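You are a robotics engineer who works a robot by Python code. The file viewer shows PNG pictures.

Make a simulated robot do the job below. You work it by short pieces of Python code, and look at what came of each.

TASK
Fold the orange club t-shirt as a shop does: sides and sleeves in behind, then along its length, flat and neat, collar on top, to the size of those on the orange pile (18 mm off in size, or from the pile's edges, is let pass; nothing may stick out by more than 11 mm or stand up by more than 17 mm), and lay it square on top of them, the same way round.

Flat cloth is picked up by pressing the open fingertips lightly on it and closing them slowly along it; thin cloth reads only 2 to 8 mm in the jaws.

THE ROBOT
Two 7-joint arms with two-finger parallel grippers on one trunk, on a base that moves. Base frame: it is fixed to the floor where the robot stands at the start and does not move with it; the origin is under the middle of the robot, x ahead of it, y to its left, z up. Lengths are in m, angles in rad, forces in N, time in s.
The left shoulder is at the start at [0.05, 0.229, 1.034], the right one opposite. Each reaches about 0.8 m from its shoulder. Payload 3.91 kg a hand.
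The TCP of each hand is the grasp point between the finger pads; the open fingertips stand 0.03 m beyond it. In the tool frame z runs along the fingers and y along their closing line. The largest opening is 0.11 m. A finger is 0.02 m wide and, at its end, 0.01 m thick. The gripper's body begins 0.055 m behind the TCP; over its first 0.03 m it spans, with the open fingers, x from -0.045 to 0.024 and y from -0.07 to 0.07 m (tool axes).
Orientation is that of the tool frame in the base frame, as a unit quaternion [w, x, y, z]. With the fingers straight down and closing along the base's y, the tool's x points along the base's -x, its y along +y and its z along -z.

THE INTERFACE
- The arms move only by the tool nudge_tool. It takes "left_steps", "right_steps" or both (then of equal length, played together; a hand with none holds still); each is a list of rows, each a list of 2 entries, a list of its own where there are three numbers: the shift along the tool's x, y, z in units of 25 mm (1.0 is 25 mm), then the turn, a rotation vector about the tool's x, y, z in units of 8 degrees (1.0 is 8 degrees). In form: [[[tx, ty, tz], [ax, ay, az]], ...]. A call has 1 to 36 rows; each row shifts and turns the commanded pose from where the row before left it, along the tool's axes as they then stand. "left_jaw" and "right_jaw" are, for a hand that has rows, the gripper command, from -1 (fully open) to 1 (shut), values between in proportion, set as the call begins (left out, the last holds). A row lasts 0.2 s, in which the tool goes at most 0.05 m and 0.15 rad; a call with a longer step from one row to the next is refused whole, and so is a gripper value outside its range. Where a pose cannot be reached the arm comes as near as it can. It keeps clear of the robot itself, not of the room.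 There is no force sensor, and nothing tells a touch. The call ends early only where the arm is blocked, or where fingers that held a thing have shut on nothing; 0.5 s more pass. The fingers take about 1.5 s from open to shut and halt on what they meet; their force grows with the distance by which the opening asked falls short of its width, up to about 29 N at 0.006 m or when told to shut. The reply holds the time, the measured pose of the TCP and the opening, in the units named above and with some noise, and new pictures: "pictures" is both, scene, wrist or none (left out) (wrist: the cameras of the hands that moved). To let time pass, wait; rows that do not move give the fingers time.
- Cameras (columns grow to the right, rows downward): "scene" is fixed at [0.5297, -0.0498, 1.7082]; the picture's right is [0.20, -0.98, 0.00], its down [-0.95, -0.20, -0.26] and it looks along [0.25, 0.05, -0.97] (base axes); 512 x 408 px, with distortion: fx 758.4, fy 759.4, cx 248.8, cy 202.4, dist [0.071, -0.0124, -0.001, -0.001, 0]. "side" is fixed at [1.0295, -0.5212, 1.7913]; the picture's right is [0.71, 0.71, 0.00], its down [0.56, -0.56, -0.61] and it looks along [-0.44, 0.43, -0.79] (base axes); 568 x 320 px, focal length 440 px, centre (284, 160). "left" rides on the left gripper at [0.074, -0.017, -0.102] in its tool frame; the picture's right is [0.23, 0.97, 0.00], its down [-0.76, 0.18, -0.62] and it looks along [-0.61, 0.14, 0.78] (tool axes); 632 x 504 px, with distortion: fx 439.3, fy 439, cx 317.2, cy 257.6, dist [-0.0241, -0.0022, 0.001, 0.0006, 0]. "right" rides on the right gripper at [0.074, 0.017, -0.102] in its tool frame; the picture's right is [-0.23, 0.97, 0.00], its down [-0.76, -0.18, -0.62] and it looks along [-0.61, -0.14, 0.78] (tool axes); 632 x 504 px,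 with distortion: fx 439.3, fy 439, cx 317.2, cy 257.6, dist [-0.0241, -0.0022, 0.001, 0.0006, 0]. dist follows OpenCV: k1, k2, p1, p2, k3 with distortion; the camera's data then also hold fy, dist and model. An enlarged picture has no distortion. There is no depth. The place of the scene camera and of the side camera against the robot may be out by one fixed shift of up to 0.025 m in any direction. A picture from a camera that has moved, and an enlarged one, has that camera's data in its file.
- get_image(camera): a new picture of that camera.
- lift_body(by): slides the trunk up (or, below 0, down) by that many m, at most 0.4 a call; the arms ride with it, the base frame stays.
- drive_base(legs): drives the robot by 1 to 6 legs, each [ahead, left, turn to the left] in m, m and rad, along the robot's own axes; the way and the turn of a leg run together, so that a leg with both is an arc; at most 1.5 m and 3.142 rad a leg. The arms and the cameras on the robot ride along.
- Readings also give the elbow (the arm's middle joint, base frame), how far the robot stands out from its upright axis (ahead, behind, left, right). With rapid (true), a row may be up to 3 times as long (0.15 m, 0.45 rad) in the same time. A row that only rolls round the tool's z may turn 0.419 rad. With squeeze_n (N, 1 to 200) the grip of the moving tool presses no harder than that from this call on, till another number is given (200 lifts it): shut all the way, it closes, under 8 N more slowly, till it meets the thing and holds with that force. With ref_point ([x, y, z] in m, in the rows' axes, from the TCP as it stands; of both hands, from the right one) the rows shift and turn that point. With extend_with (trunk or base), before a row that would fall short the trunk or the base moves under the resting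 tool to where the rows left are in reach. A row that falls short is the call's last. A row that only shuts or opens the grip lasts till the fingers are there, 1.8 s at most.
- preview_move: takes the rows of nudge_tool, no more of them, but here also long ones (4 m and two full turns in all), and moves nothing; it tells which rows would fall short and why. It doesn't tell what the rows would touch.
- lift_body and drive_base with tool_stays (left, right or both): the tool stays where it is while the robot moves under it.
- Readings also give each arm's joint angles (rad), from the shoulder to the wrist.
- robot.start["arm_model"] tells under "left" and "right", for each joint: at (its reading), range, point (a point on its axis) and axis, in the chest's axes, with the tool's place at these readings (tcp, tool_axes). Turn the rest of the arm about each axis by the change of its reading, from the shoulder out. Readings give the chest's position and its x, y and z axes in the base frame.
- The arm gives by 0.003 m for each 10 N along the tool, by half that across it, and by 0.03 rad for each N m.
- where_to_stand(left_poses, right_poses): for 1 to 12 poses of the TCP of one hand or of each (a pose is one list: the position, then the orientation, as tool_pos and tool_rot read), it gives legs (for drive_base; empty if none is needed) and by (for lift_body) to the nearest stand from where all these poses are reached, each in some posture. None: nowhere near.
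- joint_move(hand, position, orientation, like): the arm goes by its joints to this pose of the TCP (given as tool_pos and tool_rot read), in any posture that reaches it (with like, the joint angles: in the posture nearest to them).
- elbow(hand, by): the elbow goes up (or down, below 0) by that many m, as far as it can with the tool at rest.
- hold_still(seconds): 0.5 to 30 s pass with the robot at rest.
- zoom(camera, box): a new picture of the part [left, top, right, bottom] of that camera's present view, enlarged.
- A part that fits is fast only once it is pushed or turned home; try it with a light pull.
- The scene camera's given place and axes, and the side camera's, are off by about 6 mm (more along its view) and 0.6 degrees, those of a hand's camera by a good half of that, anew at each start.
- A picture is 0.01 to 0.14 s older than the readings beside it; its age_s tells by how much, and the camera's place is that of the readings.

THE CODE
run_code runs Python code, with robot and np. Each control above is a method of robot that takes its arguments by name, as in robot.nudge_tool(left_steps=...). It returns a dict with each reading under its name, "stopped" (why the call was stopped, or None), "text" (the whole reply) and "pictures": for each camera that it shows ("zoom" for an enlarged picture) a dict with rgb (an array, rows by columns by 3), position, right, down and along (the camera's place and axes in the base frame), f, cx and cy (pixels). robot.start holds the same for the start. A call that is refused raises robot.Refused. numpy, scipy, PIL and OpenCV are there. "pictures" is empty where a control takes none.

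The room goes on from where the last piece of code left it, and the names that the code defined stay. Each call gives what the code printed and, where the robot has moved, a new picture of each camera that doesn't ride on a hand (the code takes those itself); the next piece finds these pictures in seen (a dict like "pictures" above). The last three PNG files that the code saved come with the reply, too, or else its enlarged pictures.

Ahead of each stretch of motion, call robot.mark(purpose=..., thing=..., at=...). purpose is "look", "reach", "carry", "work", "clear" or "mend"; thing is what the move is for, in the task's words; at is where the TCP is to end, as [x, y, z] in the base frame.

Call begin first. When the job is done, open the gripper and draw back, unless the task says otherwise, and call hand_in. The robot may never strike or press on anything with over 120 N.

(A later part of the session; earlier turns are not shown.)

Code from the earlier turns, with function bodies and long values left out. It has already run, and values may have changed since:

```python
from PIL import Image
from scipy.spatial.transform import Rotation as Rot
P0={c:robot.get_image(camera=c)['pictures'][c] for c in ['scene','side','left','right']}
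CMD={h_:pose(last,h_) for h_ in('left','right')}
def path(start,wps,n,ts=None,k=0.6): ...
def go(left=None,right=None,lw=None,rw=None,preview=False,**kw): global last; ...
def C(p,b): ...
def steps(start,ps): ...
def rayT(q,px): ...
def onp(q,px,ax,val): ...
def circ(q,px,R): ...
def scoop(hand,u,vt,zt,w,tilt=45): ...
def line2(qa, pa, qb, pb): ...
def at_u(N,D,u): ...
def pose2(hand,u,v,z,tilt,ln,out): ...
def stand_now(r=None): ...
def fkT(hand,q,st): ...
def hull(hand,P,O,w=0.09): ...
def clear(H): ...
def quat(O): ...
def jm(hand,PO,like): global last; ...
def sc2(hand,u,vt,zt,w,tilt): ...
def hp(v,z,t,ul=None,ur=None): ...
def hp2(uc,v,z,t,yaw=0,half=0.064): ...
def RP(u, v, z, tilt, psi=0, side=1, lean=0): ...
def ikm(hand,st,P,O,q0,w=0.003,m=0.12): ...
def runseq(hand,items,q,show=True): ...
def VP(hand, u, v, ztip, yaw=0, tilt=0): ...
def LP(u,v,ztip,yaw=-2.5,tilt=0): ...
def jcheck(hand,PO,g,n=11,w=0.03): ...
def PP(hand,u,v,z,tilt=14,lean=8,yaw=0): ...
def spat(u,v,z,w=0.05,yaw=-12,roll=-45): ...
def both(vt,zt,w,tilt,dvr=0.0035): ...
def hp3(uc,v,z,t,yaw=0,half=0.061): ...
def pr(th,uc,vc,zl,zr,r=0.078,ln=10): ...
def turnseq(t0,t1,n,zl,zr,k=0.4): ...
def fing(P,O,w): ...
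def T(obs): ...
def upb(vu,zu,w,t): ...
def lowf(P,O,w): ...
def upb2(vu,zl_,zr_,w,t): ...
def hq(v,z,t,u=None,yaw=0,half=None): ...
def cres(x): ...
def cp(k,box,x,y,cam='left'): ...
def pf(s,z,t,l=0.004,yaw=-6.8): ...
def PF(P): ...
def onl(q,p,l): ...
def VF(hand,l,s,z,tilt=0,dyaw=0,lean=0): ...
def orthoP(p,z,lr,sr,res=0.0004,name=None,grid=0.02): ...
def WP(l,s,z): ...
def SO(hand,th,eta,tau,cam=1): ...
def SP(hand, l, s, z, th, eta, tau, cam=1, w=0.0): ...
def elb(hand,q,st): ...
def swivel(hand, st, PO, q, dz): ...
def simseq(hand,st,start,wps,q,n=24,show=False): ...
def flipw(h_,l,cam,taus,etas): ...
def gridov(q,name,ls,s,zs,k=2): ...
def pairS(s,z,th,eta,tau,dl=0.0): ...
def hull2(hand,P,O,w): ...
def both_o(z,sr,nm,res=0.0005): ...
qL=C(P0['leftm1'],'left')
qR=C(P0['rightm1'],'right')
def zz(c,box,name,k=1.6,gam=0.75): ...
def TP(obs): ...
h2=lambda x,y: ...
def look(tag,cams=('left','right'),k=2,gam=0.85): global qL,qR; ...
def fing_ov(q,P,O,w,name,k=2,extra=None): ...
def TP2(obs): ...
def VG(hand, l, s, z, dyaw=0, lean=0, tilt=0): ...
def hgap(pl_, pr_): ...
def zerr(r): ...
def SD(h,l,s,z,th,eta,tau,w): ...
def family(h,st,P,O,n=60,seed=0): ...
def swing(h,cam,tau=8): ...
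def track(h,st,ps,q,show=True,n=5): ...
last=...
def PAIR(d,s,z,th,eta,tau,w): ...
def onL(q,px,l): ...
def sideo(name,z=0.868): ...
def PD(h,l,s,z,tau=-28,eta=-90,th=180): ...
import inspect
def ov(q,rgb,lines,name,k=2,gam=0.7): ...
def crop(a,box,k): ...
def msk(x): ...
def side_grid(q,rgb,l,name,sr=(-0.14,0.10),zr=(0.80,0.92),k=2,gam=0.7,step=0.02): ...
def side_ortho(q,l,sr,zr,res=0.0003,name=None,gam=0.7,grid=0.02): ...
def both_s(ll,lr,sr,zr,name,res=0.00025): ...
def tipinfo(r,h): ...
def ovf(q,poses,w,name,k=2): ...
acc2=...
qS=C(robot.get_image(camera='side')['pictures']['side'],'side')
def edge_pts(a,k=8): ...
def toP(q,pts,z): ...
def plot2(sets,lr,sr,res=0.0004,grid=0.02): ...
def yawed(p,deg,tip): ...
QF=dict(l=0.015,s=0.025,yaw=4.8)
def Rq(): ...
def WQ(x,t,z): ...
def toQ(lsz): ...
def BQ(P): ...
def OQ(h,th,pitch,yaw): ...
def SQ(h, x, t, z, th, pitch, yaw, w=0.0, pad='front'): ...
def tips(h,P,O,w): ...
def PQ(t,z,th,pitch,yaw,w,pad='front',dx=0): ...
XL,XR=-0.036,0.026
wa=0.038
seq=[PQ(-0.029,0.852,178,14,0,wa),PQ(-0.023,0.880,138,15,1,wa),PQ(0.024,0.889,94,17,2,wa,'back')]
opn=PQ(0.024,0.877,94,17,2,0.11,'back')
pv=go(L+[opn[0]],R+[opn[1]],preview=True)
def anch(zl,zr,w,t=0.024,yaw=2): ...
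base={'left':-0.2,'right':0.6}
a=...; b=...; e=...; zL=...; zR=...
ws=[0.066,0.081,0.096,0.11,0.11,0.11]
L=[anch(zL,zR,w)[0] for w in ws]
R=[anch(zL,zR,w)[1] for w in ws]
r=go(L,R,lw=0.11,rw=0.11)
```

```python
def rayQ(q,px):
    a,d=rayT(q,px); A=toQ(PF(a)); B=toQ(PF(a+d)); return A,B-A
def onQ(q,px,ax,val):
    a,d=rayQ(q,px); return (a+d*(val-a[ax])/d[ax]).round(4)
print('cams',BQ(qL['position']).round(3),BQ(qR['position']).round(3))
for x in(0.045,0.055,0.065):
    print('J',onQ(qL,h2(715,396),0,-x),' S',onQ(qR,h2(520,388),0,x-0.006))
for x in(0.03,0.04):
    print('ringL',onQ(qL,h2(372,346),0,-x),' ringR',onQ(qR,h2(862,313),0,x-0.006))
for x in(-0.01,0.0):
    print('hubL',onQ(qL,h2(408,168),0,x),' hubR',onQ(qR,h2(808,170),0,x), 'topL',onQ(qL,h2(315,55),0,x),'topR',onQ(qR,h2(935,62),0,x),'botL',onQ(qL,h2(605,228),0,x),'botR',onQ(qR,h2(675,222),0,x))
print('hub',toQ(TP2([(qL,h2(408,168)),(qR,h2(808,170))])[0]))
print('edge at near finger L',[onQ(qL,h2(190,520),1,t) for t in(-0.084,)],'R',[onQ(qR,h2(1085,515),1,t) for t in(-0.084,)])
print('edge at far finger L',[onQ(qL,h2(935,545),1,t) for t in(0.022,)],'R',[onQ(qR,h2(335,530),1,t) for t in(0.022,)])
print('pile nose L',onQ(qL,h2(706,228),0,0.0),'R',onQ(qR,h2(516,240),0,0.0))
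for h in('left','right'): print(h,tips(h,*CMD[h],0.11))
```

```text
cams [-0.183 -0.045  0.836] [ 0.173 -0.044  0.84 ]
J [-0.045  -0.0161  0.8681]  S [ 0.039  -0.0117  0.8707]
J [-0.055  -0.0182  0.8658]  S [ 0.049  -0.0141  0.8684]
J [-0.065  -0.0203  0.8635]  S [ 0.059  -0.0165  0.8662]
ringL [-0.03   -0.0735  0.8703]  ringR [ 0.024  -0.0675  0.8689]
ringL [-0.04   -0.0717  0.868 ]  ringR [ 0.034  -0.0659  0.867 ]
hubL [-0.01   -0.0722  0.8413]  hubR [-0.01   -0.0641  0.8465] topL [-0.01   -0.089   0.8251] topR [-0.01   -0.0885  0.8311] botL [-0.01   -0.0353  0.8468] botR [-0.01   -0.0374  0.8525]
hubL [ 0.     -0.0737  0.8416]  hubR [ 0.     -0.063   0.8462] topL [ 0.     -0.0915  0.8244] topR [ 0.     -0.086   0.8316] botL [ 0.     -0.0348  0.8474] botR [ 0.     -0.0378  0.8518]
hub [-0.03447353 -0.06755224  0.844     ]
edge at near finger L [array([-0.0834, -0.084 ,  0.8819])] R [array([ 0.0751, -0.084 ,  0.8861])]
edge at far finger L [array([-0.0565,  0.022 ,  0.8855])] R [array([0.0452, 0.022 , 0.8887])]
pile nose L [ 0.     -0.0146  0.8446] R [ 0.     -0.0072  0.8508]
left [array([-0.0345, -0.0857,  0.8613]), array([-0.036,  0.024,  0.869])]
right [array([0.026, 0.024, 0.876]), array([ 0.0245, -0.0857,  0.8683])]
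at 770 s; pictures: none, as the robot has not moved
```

```python
st=stand_now()
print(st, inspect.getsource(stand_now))
qs0={h:np.array(last[h+'_joint angles']) for h in('left','right')}
def endtest(t,tau,pitch,z=0.90,th=10,stv=None,show=False):
    out=[]
    for h,x in(('left',-0.042),('right',0.036)):
        ps=[CMD[h],SQ(h,x,0.0,1.0,88,-tau,0,0,'mid'),SQ(h,x,t-0.05,0.97,40,pitch*0.4,tau,0,'mid'),SQ(h,x,t,z,th,pitch,tau,0,'mid')]
        q,e=track(h,stv or st,ps,qs0[h],show=False,n=4); out.append((round(e,4),q.round(2)[[3,5,6]]))
    return out
for t in(0.12,0.14,0.155):
    for tau in(0,8,15,22):
        print(t,tau,endtest(t,tau,18))
```

```text
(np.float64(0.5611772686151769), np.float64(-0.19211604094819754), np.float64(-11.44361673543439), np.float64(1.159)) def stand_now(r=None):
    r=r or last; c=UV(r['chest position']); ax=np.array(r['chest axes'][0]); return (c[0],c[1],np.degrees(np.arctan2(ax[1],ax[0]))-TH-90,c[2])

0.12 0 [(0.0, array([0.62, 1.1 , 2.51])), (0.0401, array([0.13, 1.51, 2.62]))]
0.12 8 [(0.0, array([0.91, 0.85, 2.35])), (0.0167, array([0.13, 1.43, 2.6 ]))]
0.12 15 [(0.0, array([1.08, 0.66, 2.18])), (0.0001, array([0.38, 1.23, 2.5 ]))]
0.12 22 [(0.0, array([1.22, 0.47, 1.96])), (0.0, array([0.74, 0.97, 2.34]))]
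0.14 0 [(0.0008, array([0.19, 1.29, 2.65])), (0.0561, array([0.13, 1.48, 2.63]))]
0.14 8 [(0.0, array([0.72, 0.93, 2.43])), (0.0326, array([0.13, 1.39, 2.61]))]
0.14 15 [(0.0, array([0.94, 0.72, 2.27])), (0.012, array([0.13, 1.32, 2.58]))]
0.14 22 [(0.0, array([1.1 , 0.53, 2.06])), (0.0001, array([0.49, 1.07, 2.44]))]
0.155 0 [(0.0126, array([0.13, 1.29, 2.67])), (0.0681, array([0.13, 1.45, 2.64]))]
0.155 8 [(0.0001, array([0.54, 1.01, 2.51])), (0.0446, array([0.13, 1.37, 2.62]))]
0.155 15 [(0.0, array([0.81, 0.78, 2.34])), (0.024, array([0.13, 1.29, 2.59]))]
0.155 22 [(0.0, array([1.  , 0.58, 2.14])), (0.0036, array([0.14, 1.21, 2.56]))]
at 770 s; pictures: none, as the robot has not moved
```

```python
XL,XR=-0.0345,0.0245
def PN2(t,z,th,pitch,yaw,w,pad='front',dz=0.006): return SQ('left',XL,t,z,th,pitch,yaw,w,pad),SQ('right',XR,t,z+dz,th,pitch,yaw,w,pad)
wa=0.034
p1=PN2(-0.083,0.866,118,16,2,0.11)
rows=[PN2(-0.082,0.867,126,16,2,0.083),PN2(-0.081,0.868,133.5,15,2,0.068),PN2(-0.080,0.869,141,15,2,0.053),PN2(-0.079,0.870,148,15,2,0.039),PN2(-0.078,0.871,150,15,2,wa),PN2(-0.076,0.872,147,15,2,wa)]
wp=[PN2(-0.060,0.877,128,15,3,wa),PN2(-0.025,0.884,114,16,4,wa),PN2(0.032,0.880,96,17,5,wa,'back',0.007)]
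L1=path(CMD['left'],[p1[0]],4,k=0.2); R1=path(CMD['right'],[p1[1]],4,k=0.2)
L2=[p[0] for p in rows]+path(rows[-1][0],[p[0] for p in wp],12,k=0.4); R2=[p[1] for p in rows]+path(rows[-1][1],[p[1] for p in wp],12,k=0.4)
pv=go(L1+L2,R1+R2,preview=True)
print(min(hgap(a,b) for a,b in zip(L1+L2,R1+R2)), min(hull2('left',*a,wa)[:,2].min() for a in L2))
print(tips('left',*p1[0],0.11),tips('right',*p1[1],0.11))
print(tips('left',*wp[-1][0],wa),tips('right',*wp[-1][1],wa))
for X in(L1,R1,L2,R2):
    print(max((Rot.from_matrix(a[1]).inv()*Rot.from_matrix(b[1])).magnitude() for a,b in zip(X,X[1:])))
```

```text
every row is in reach
0.036 0.8200929008483374
[array([-0.0345, -0.083 ,  0.866 ]), array([-0.0231,  0.0136,  0.9174])] [array([0.0131, 0.0136, 0.9234]), array([ 0.0245, -0.083 ,  0.872 ])]
[array([-0.0326, -0.0018,  0.8765]), array([-0.0345,  0.032 ,  0.88  ])] [array([0.0245, 0.032 , 0.887 ]), array([ 0.0226, -0.0018,  0.8835])]
0.11764970218886965
0.11764970218886958
0.13165019784488316
0.13165019784488313
at 770 s; pictures: scene, side
```

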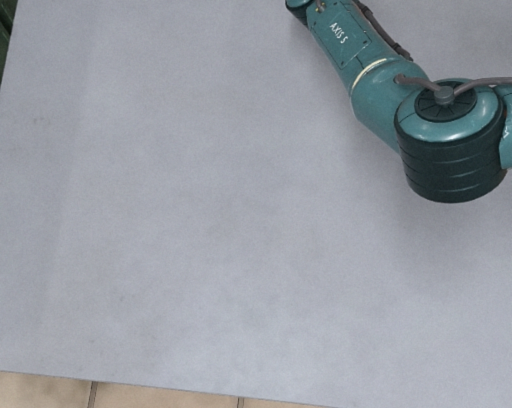

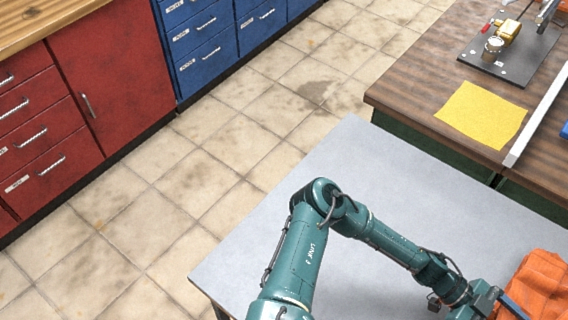

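```python
robot.mark(purpose='mend',thing='orange club t-shirt',at=[float(x) for x in wp[-1][1][0]])
r=go(L1,R1)
r=go(L2,R2,lw=wa,rw=wa)
print(zerr(r))
look('b1')
sideo('so.png')
```

```text
left uvz [0.6318 0.2878 0.9002] err mm [0.  0.4 0.2] rot 0.6 w 0.1096 q [ 1.4   0.68 -2.    1.6   0.32  0.44  0.4 ]
right uvz [0.737  0.2818 0.9062] err mm [0.2 0.8 0.2] rot 0.1 w 0.11 q [ 1.46  0.64 -2.07  1.31  0.12  0.95  0.55]
t 771.5 stopped None chest [ 0.5614 -0.1913  1.1588]
["left joints allow a turn about the tool's z of: [4.363, -3.142]", "right joints allow a turn about the tool's z of: [2.618, -4.014]"]
left uvz [0.6305 0.337  0.8868] err mm [ 0.3  1.1 -0.2] rot 0.1 w 0.0331 q [ 1.43  0.59 -2.07  1.4   0.43  0.53  0.78]
right uvz [0.7442 0.3294 0.8938] err mm [-0.1  0.4 -0.2] rot 0.3 w 0.0338 q [ 1.44  0.5  -2.13  1.04  0.22  1.04  0.94]
t 775.9 stopped None chest [ 0.5612 -0.1915  1.159 ]
["left joints allow a turn about the tool's z of: [4.712, -2.618]", "right joints allow a turn about the tool's z of: [2.269, -4.363]"]
{'left': -0.2, 'right': -0.2}
at 776 s; pictures: scene, side, left.png, right.png, so.png
```

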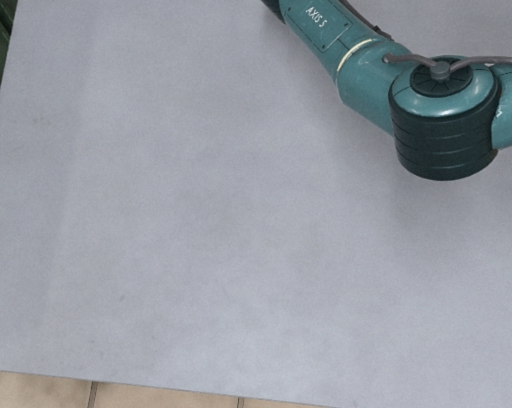

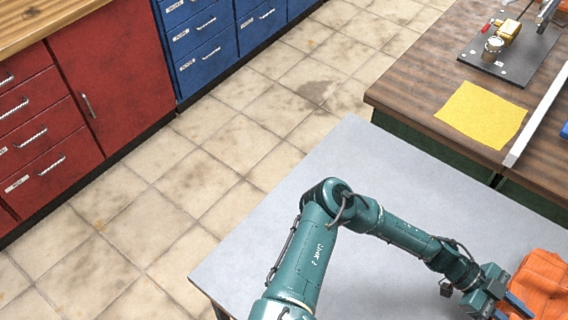

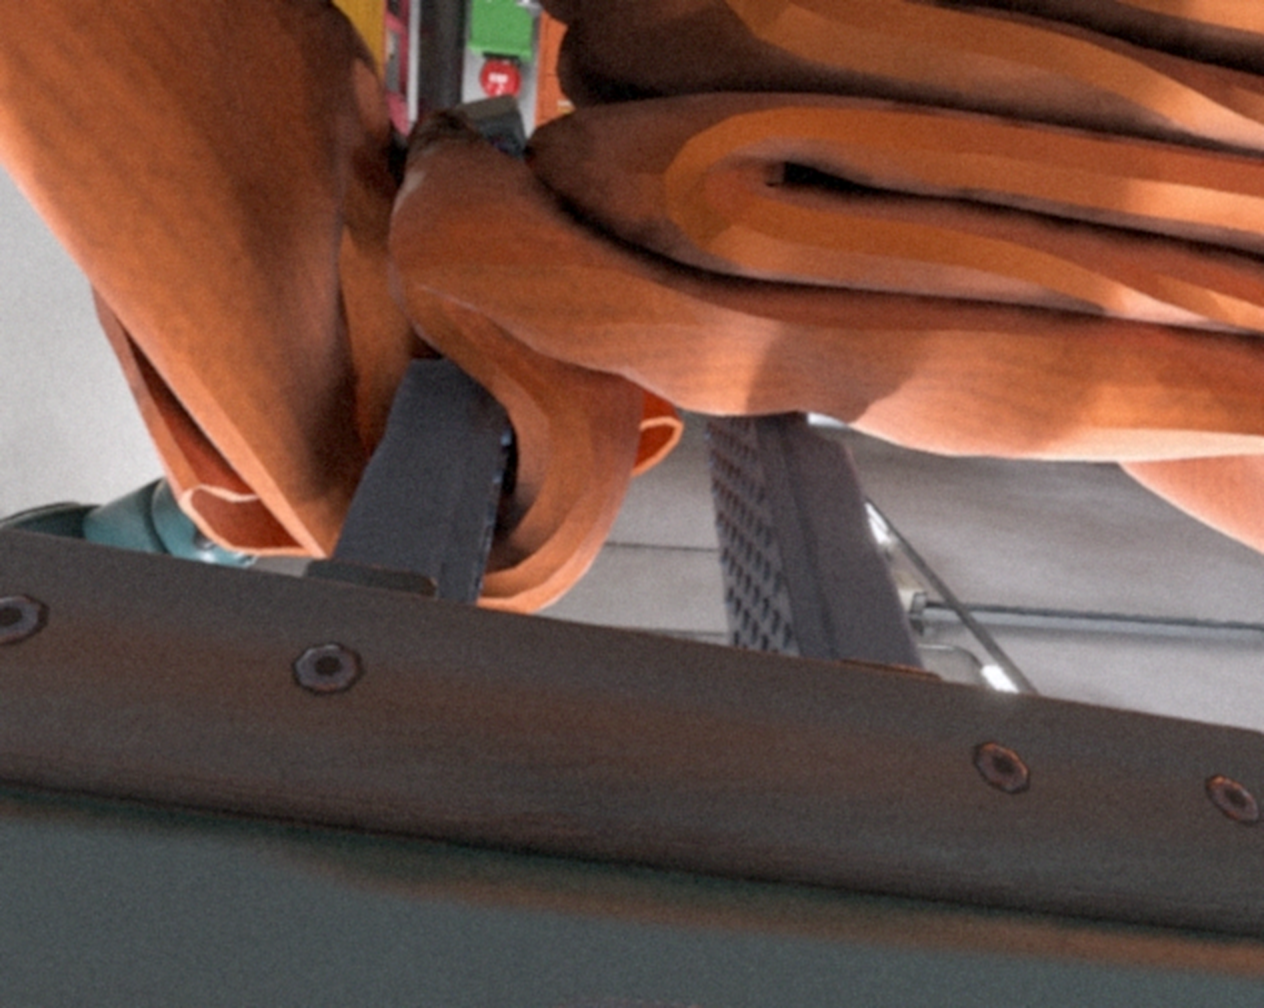

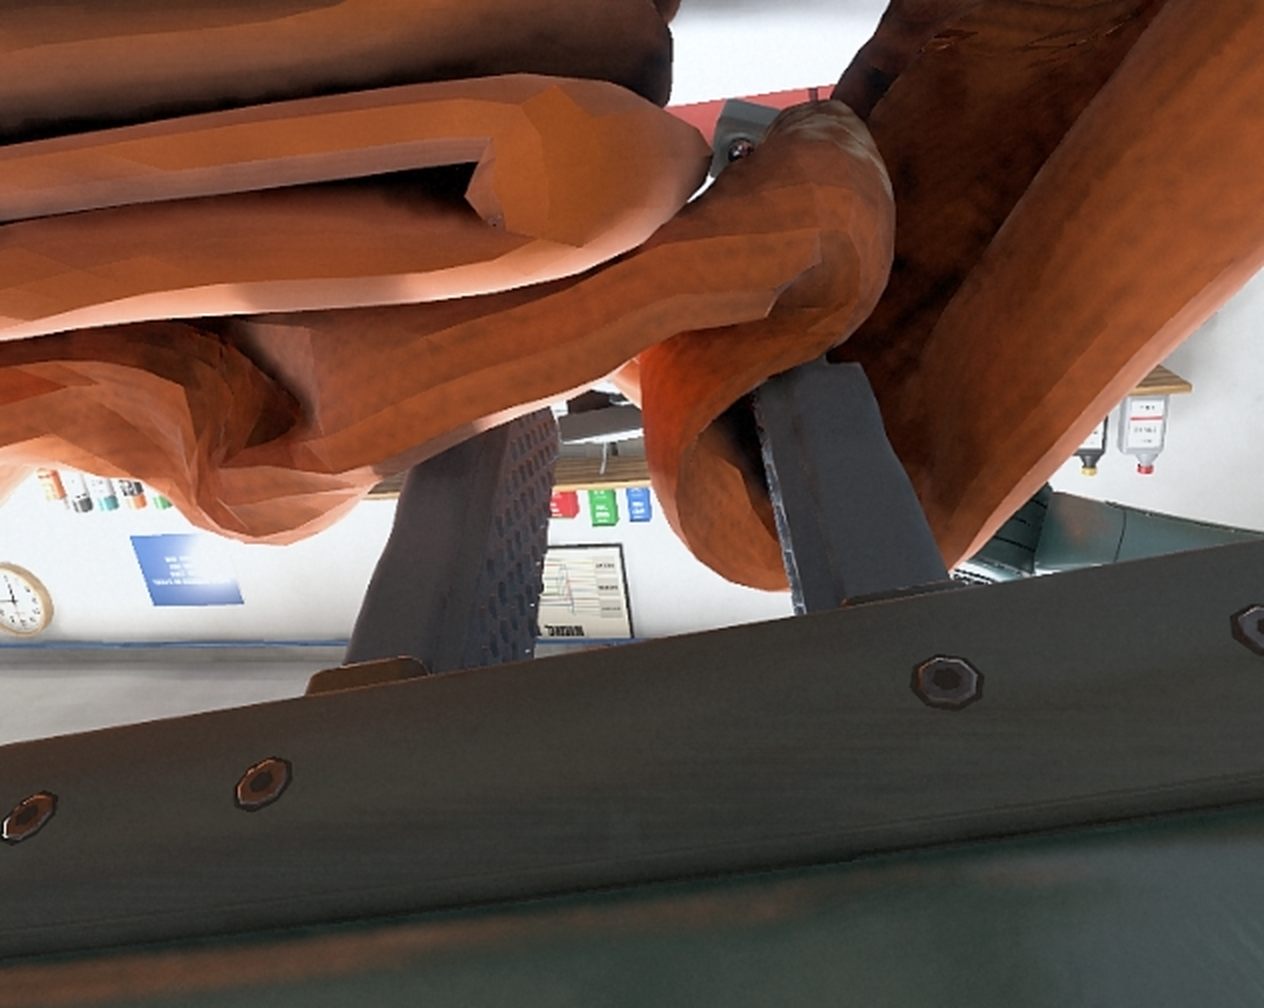

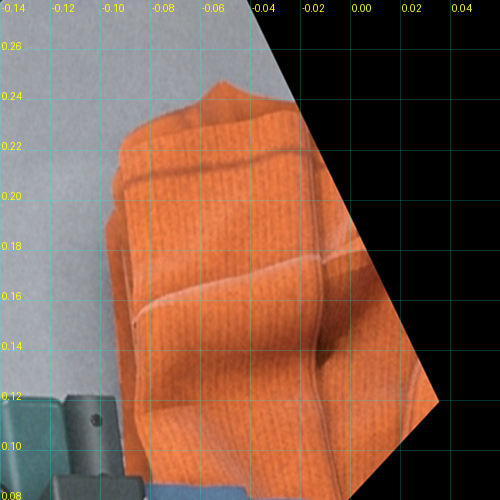

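```python
from scipy.optimize import minimize
def snap_angle(Lr,n=30):
    ds=Lr/n; th=np.linspace(np.pi,1.45*np.pi,n)
    def E(th,t0):
        d=np.diff(np.r_[t0,th]); wgt=np.r_[2.,np.ones(n-1)]
        wt=ds*ds*(n-np.arange(n)-0.5)
        g=wgt*d/ds; g=g-np.r_[g[1:],0]
        return (0.5*wgt*d*d/ds).sum()+(wt*np.sin(th)).sum(), g+wt*np.cos(th)
    for a in np.arange(180,-100,-2):
        th=minimize(E,th,args=(np.radians(a),),jac=True,method='L-BFGS-B').x
        if th[-1]<np.pi/2: return a
for Lr in(2.2,2.5,3,3.5,4,4.5,5,6): print(Lr,snap_angle(Lr))
Qsave=dict(QF); QF.update(l=-0.003,s=0.002,yaw=0.0)
for dz in(0,-0.08):
  stv=(st[0],st[1],st[2],st[3]+dz)
  for t in(0.14,0.16,0.175):
    for tau in(8,15,22):
        print(dz,t,tau,endtest(t,tau,18,stv=stv))
QF.update(Qsave)
```

```text
2.2 80
2.5 60
3 24
3.5 -2
4 -18
4.5 -28
5 -34
6 -44
0 0.14 8 [(0.0, array([0.74, 1.01, 2.42])), (0.0002, array([0.33, 1.28, 2.55]))]
0 0.14 15 [(0.0, array([0.96, 0.8 , 2.28])), (0.0, array([0.73, 1.  , 2.39]))]
0 0.14 22 [(0.0, array([1.13, 0.61, 2.1 ])), (0.0, array([0.95, 0.79, 2.24]))]
0 0.16 8 [(0.0001, array([0.49, 1.12, 2.52])), (0.0136, array([0.13, 1.34, 2.62]))]
0 0.16 15 [(0.0, array([0.79, 0.87, 2.36])), (0.0001, array([0.46, 1.11, 2.49]))]
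0 0.16 22 [(0.0, array([0.99, 0.67, 2.19])), (0.0, array([0.78, 0.86, 2.32]))]
0 0.175 8 [(0.004, array([0.14, 1.26, 2.63])), (0.0257, array([0.13, 1.32, 2.63]))]
0 0.175 15 [(0.0, array([0.63, 0.94, 2.43])), (0.0053, array([0.14, 1.23, 2.6 ]))]
0 0.175 22 [(0.0, array([0.87, 0.72, 2.26])), (0.0001, array([0.61, 0.93, 2.4 ]))]
-0.08 0.14 8 [(0.0, array([0.94, 0.96, 2.49])), (0.0, array([0.68, 1.16, 2.58]))]
-0.08 0.14 15 [(0.0, array([1.13, 0.76, 2.37])), (0.0, array([0.93, 0.95, 2.46]))]
-0.08 0.14 22 [(0.0, array([1.28, 0.57, 2.2 ])), (0.0, array([1.11, 0.75, 2.33]))]
-0.08 0.16 8 [(0.0, array([0.76, 1.04, 2.56])), (0.0001, array([0.35, 1.31, 2.68]))]
-0.08 0.16 15 [(0.0, array([0.98, 0.83, 2.44])), (0.0, array([0.74, 1.02, 2.54]))]
-0.08 0.16 22 [(0.0, array([1.15, 0.63, 2.28])), (0.0, array([0.97, 0.81, 2.4 ]))]
-0.08 0.175 8 [(0.0001, array([0.58, 1.11, 2.63])), (0.0095, array([0.13, 1.38, 2.75]))]
-0.08 0.175 15 [(0.0, array([0.86, 0.88, 2.49])), (0.0001, array([0.56, 1.1 , 2.6 ]))]
-0.08 0.175 22 [(0.0, array([1.05, 0.68, 2.34])), (0.0, array([0.84, 0.86, 2.46]))]
at 776 s; pictures: none, as the robot has not moved
```

```python
def AN(t,zl,zr,w,pad='back',th=95,yaw=3,pitch=17): return SQ('left',XL,t,zl,th,pitch,yaw,w,pad),SQ('right',XR,t,zr,th,pitch,yaw,w,pad)
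a=AN(0.032,0.8712,0.8790,wa)
r=go(path(CMD['left'],[a[0]],3),path(CMD['right'],[a[1]],3)); print(zerr(r))
ws=[0.062,0.077,0.092,0.106,0.11,0.11]
rows=[AN(0.032+(w-wa)*0.9,0.8712,0.8790,w) for w in ws]
print(tips('left',*rows[-1][0],0.11),hull2('left',*rows[-1][0],0.11)[:,2].min())
r=go([p[0] for p in rows],[p[1] for p in rows],lw=0.11,rw=0.11); print(zerr(r))
look('b2')
sideo('so.png')
```

```text
left uvz [0.6306 0.3375 0.8803] err mm [0.9 0.6 1.8] rot 0.3 w 0.033 q [ 1.42  0.57 -2.09  1.35  0.42  0.6   0.8 ]
right uvz [0.7439 0.3303 0.8876] err mm [-1.   0.4  1.3] rot 0.2 w 0.0338 q [ 1.42  0.47 -2.13  0.98  0.22  1.09  0.96]
t 777.1 stopped None chest [ 0.5611 -0.1918  1.1591]
["left joints allow a turn about the tool's z of: [4.712, -2.443]", "right joints allow a turn about the tool's z of: [2.094, -4.363]"]
{'left': 1.8, 'right': 1.3}
[array([-0.0317, -0.0091,  0.8616]), array([-0.0345,  0.1004,  0.8712])] 0.8087501050359127
left uvz [0.6332 0.367  0.8752] err mm [ 0.7 -0.4  0. ] rot 0.4 w 0.11 q [ 1.42  0.48 -2.14  1.18  0.45  0.7   0.84]
right uvz [0.7447 0.3602 0.8835] err mm [-1.1 -0.2  0.5] rot 0.4 w 0.1099 q [ 1.36  0.33 -2.12  0.69  0.22  1.24  1.  ]
t 778.7 stopped None chest [ 0.5612 -0.1918  1.1591]
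["left joints allow a turn about the tool's z of: [4.538, -2.443]", "right joints allow a turn about the tool's z of: [2.094, -4.189]"]
{'left': 0.0, 'right': 0.5}
at 781 s; pictures: scene, side, left.png, right.png, so.png
```

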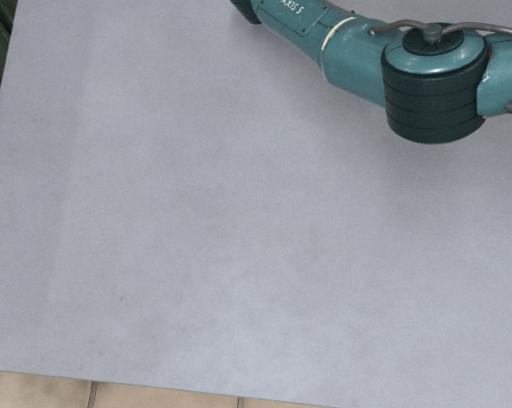

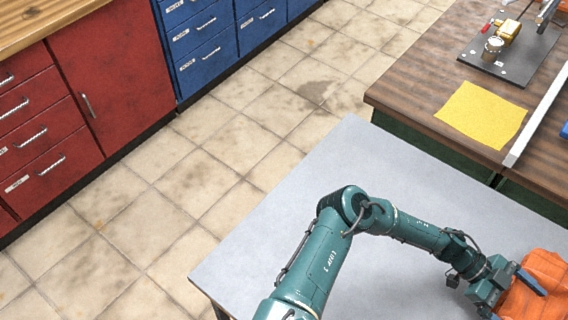

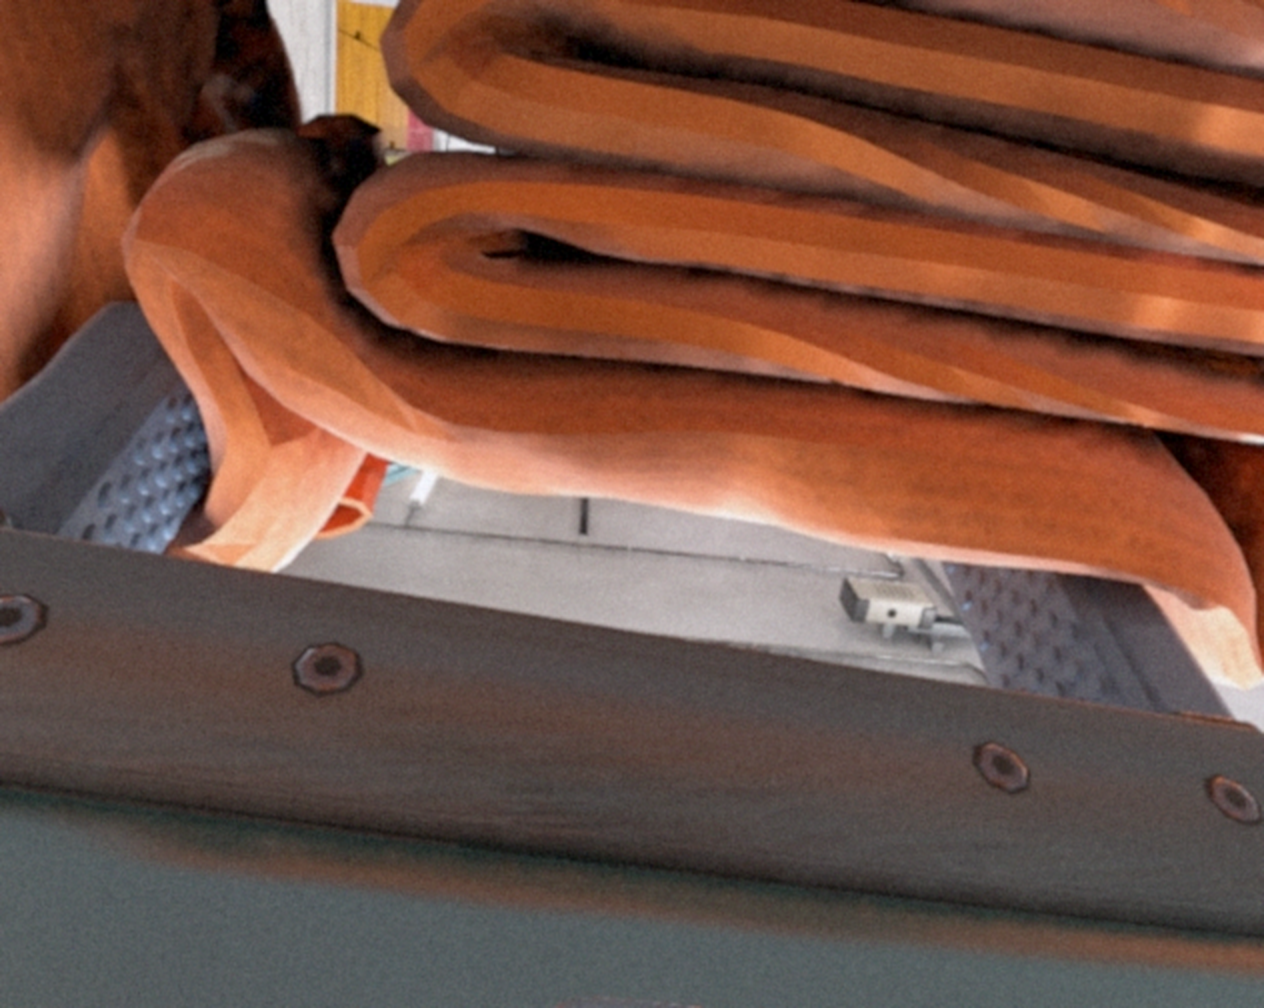

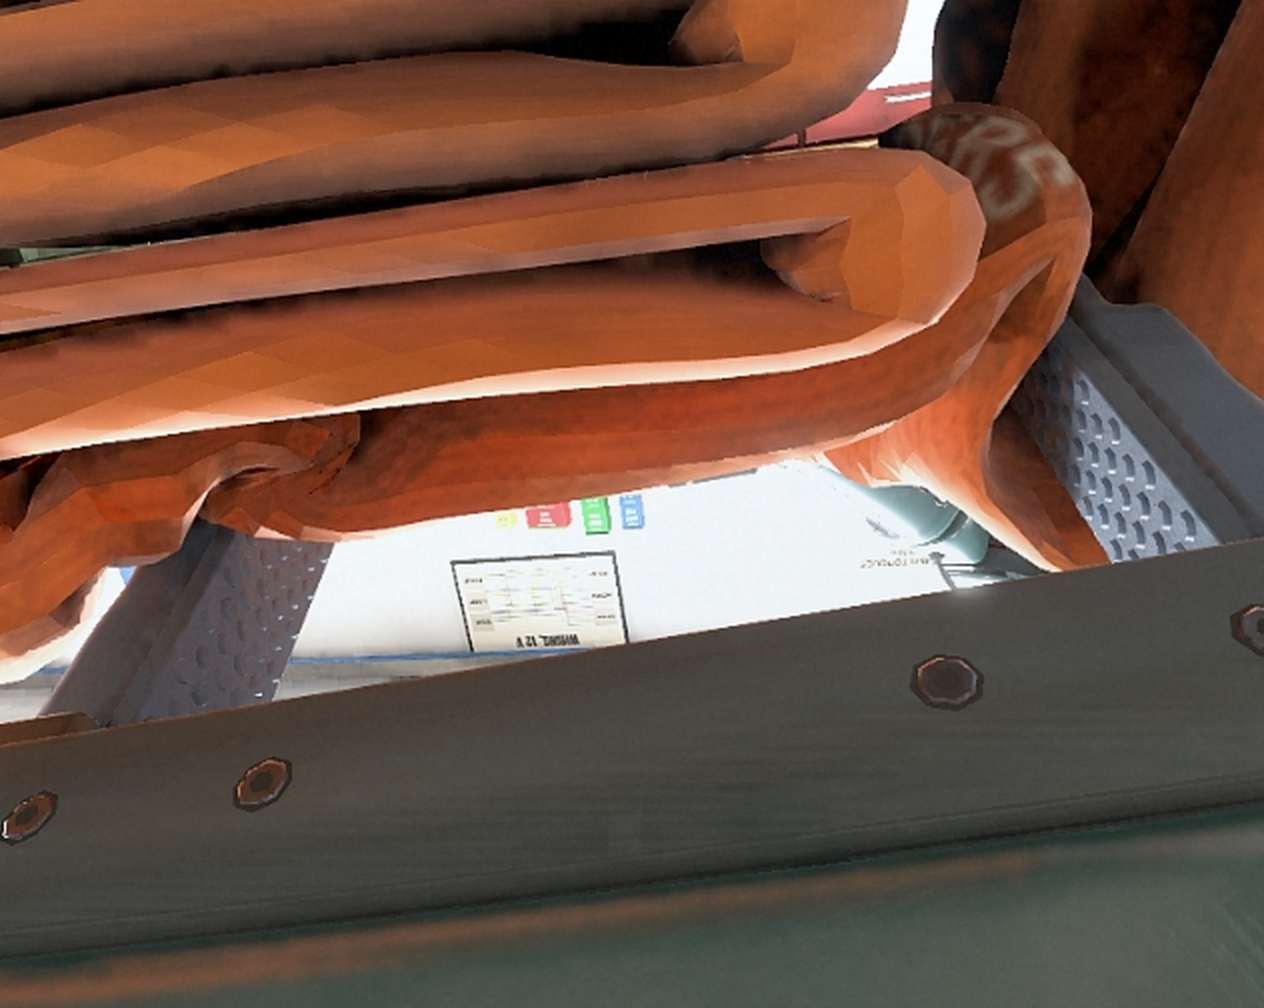

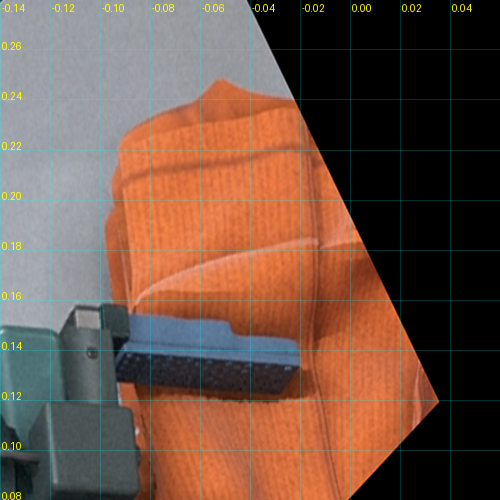

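```python
tF=0.1004; zL,zR=0.868,0.8765
a=AN(tF,zL,zR,0.11); r=go([a[0]]*2,[a[1]]*2); e=zerr(r); print(zL,zR,e)
for i in range(3):
    dl=max(0,2.0-e['left'])*0.0012 if e['left']<1.4 else 0; dr=max(0,2.0-e['right'])*0.0012 if e['right']<1.4 else 0
    if dl==0 and dr==0: break
    zL-=dl; zR-=dr; a=AN(tF,zL,zR,0.11); r=go([a[0]],[a[1]]); e=zerr(r); print(round(zL,4),round(zR,4),e)
print(tips('left',*a[0],0.11),hull2('left',*a[0],0.11)[:,2].min())
look('b3')
```

```text
left uvz [0.6328 0.3677 0.8733] err mm [0.3 0.3 1.3] rot 0.3 w 0.11 q [ 1.42  0.48 -2.13  1.16  0.44  0.71  0.84]
right uvz [0.7449 0.3606 0.8825] err mm [-0.9  0.1  2. ] rot 0.4 w 0.1099 q [ 1.35  0.33 -2.11  0.68  0.22  1.24  1.  ]
t 781.7 stopped None chest [ 0.5612 -0.1921  1.1592]
["left joints allow a turn about the tool's z of: [4.538, -2.443]", "right joints allow a turn about the tool's z of: [2.094, -4.189]"]
0.868 0.8765 {'left': 1.3, 'right': 2.0}
left uvz [0.633  0.3676 0.8731] err mm [0.5 0.2 2. ] rot 0.3 w 0.11 q [ 1.41  0.48 -2.13  1.16  0.44  0.71  0.84]
right uvz [0.7449 0.3606 0.8824] err mm [-0.9  0.1  1.9] rot 0.5 w 0.1099 q [ 1.35  0.33 -2.11  0.68  0.22  1.24  0.99]
t 782.6 stopped None chest [ 0.5612 -0.1921  1.1592]
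["left joints allow a turn about the tool's z of: [4.538, -2.443]", "right joints allow a turn about the tool's z of: [2.094, -4.189]"]
0.8672 0.8765 {'left': 2.0, 'right': 1.9}
[array([-0.0317, -0.0091,  0.8576]), array([-0.0345,  0.1004,  0.8672])] 0.8047101050359128
at 783 s; pictures: scene, side, left.png, right.png
```

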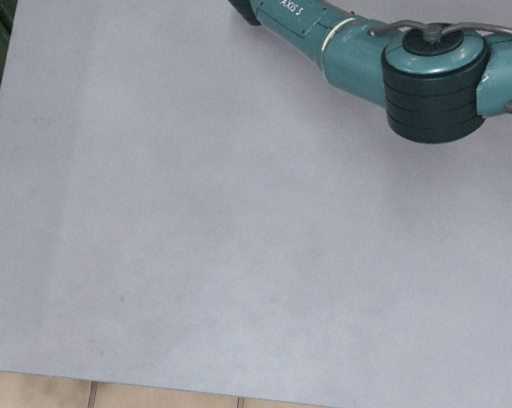

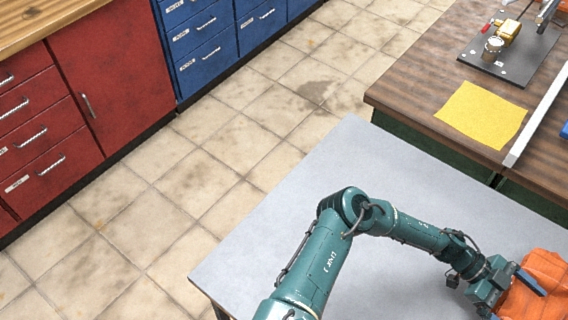

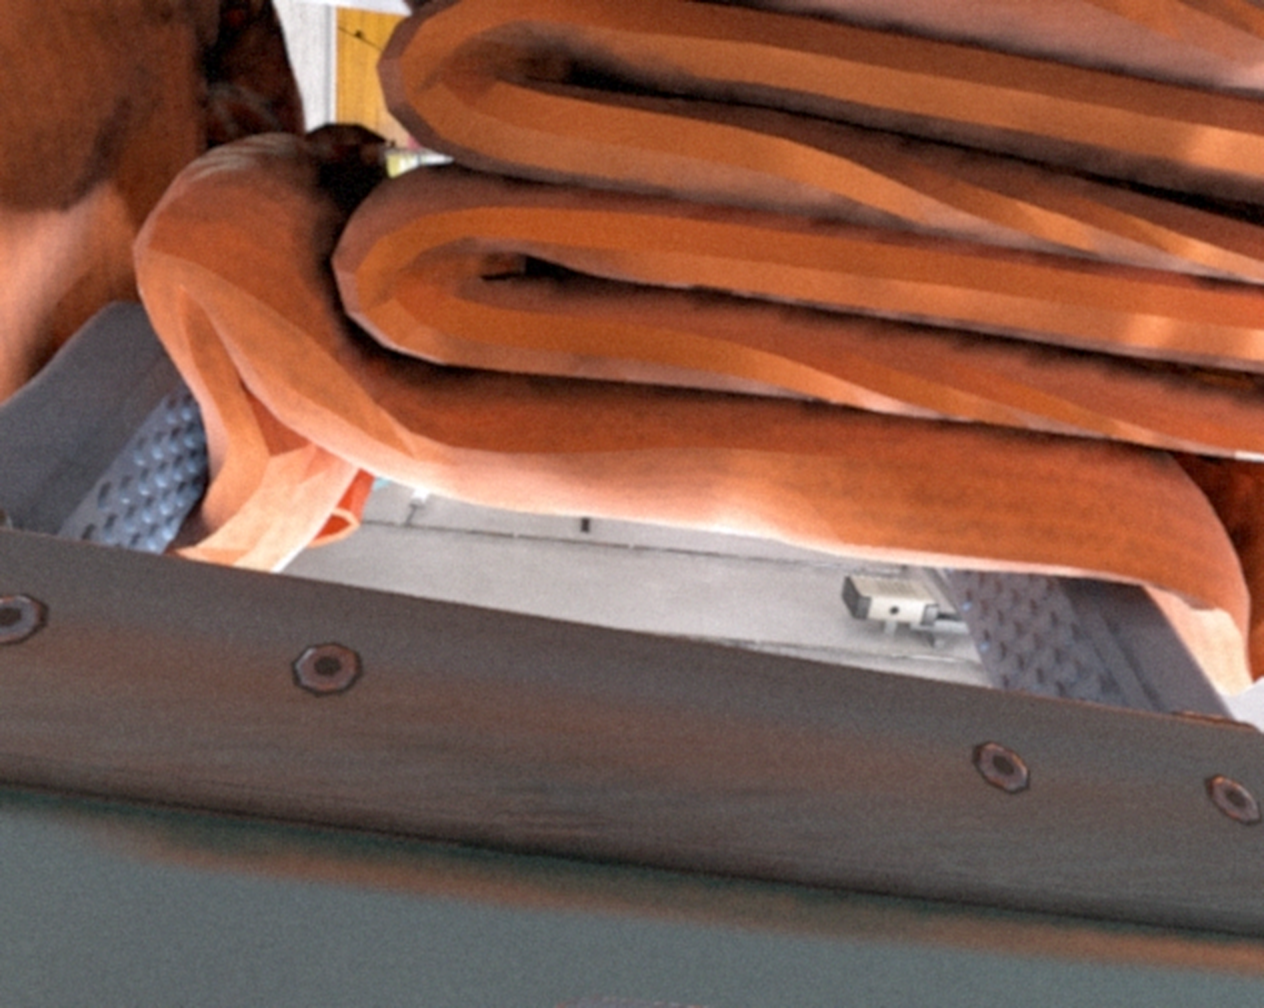

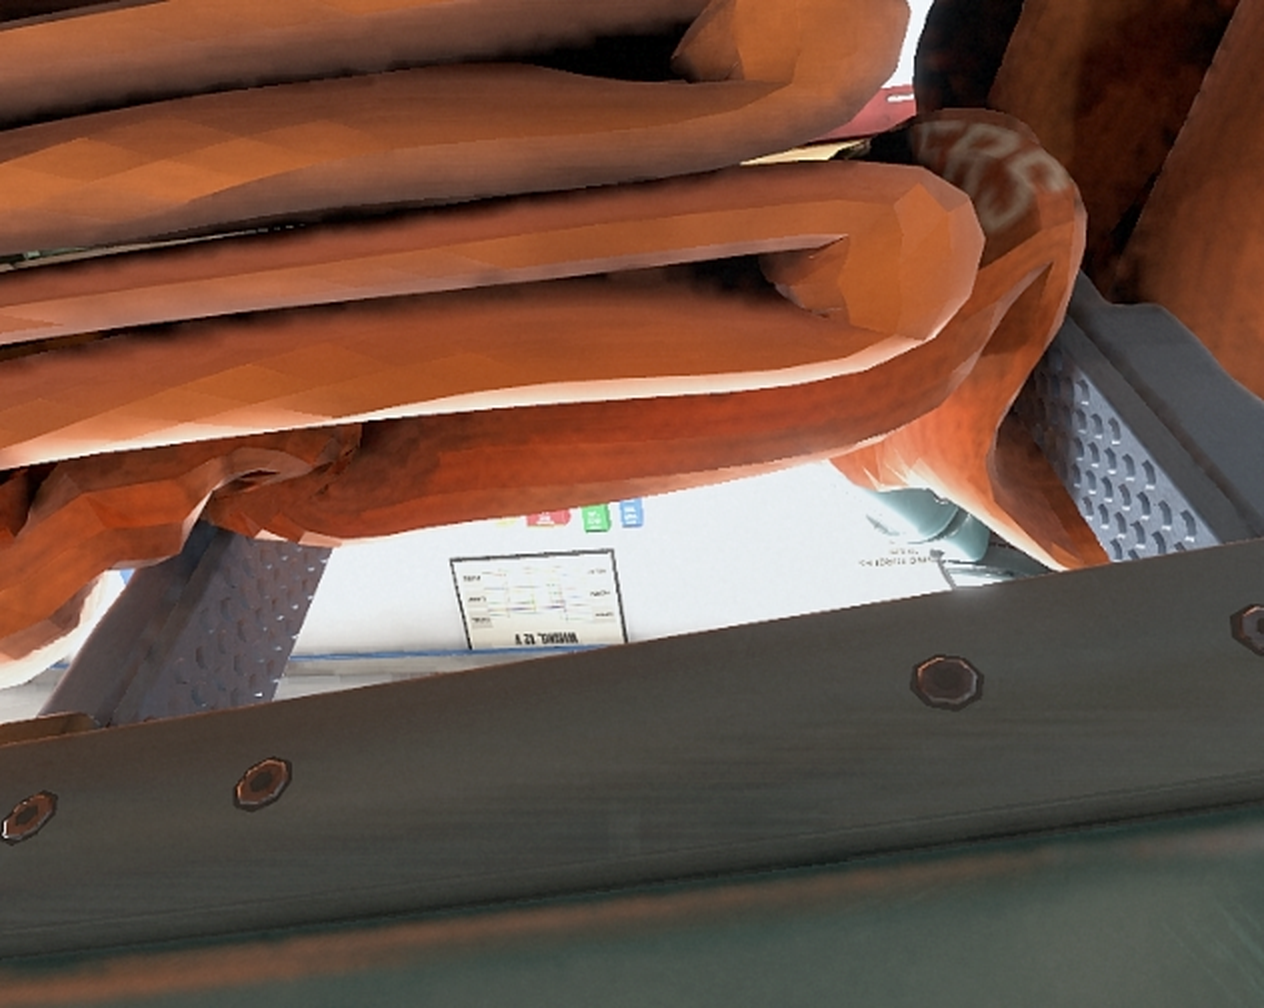

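```python
Qnow=dict(QF); QF.update(l=-0.003,s=0.002,yaw=0.0)
a=AN(tF,zL,zR,0.11); QF.update(Qnow)
L=path(CMD['left'],[a[0]],8); R=path(CMD['right'],[a[1]],8)
robot.mark(purpose='mend',thing='orange pile',at=[float(x) for x in a[1][0]])
r=go(L,R); print(zerr(r))
look('b4')
def side_avg(n=3): return np.mean([robot.get_image(camera='side')['pictures']['side']['rgb'].astype('f4') for i in range(n)],axis=0).astype('u1')
acc3=side_avg()
def silplot(extra,name='sil.png'):
    srcs=[(P0['side2']['rgb'],'green'),(acc2,'blue')]+extra
    ims=[plot2([(toP(qS,edge_pts(a),z),col) for a,col in srcs],(-0.14,0.06),(-0.02,0.30)) for z in (0.858,)]
    so=orthoP(C(robot.zoom(camera='side',box=[468,220,568,320])['pictures']['zoom'],'side'),0.862,(-0.14,0.06),(-0.02,0.30),0.0004)
    c=Image.new('RGB',(ims[0].width*2,ims[0].height)); c.paste(ims[0],(0,0)); c.paste(so,(ims[0].width,0)); c.save(name)
silplot([(acc3,'red')])
```

```text
left uvz [0.6166 0.3532 0.8723] err mm [1.  1.2 1.2] rot 0.5 w 0.11 q [ 1.42  0.51 -2.16  1.18  0.4   0.79  0.83]
right uvz [0.7282 0.3361 0.8813] err mm [0.3 0.5 0.8] rot 0.4 w 0.11 q [ 1.42  0.47 -2.13  1.05  0.27  0.96  0.93]
t 784.6 stopped None chest [ 0.5613 -0.1917  1.1596]
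["left joints allow a turn about the tool's z of: [4.538, -2.269]", "right joints allow a turn about the tool's z of: [2.269, -4.363]"]
{'left': 1.2, 'right': 0.8}
at 785 s; pictures: scene, side, left.png, right.png, sil.png
```

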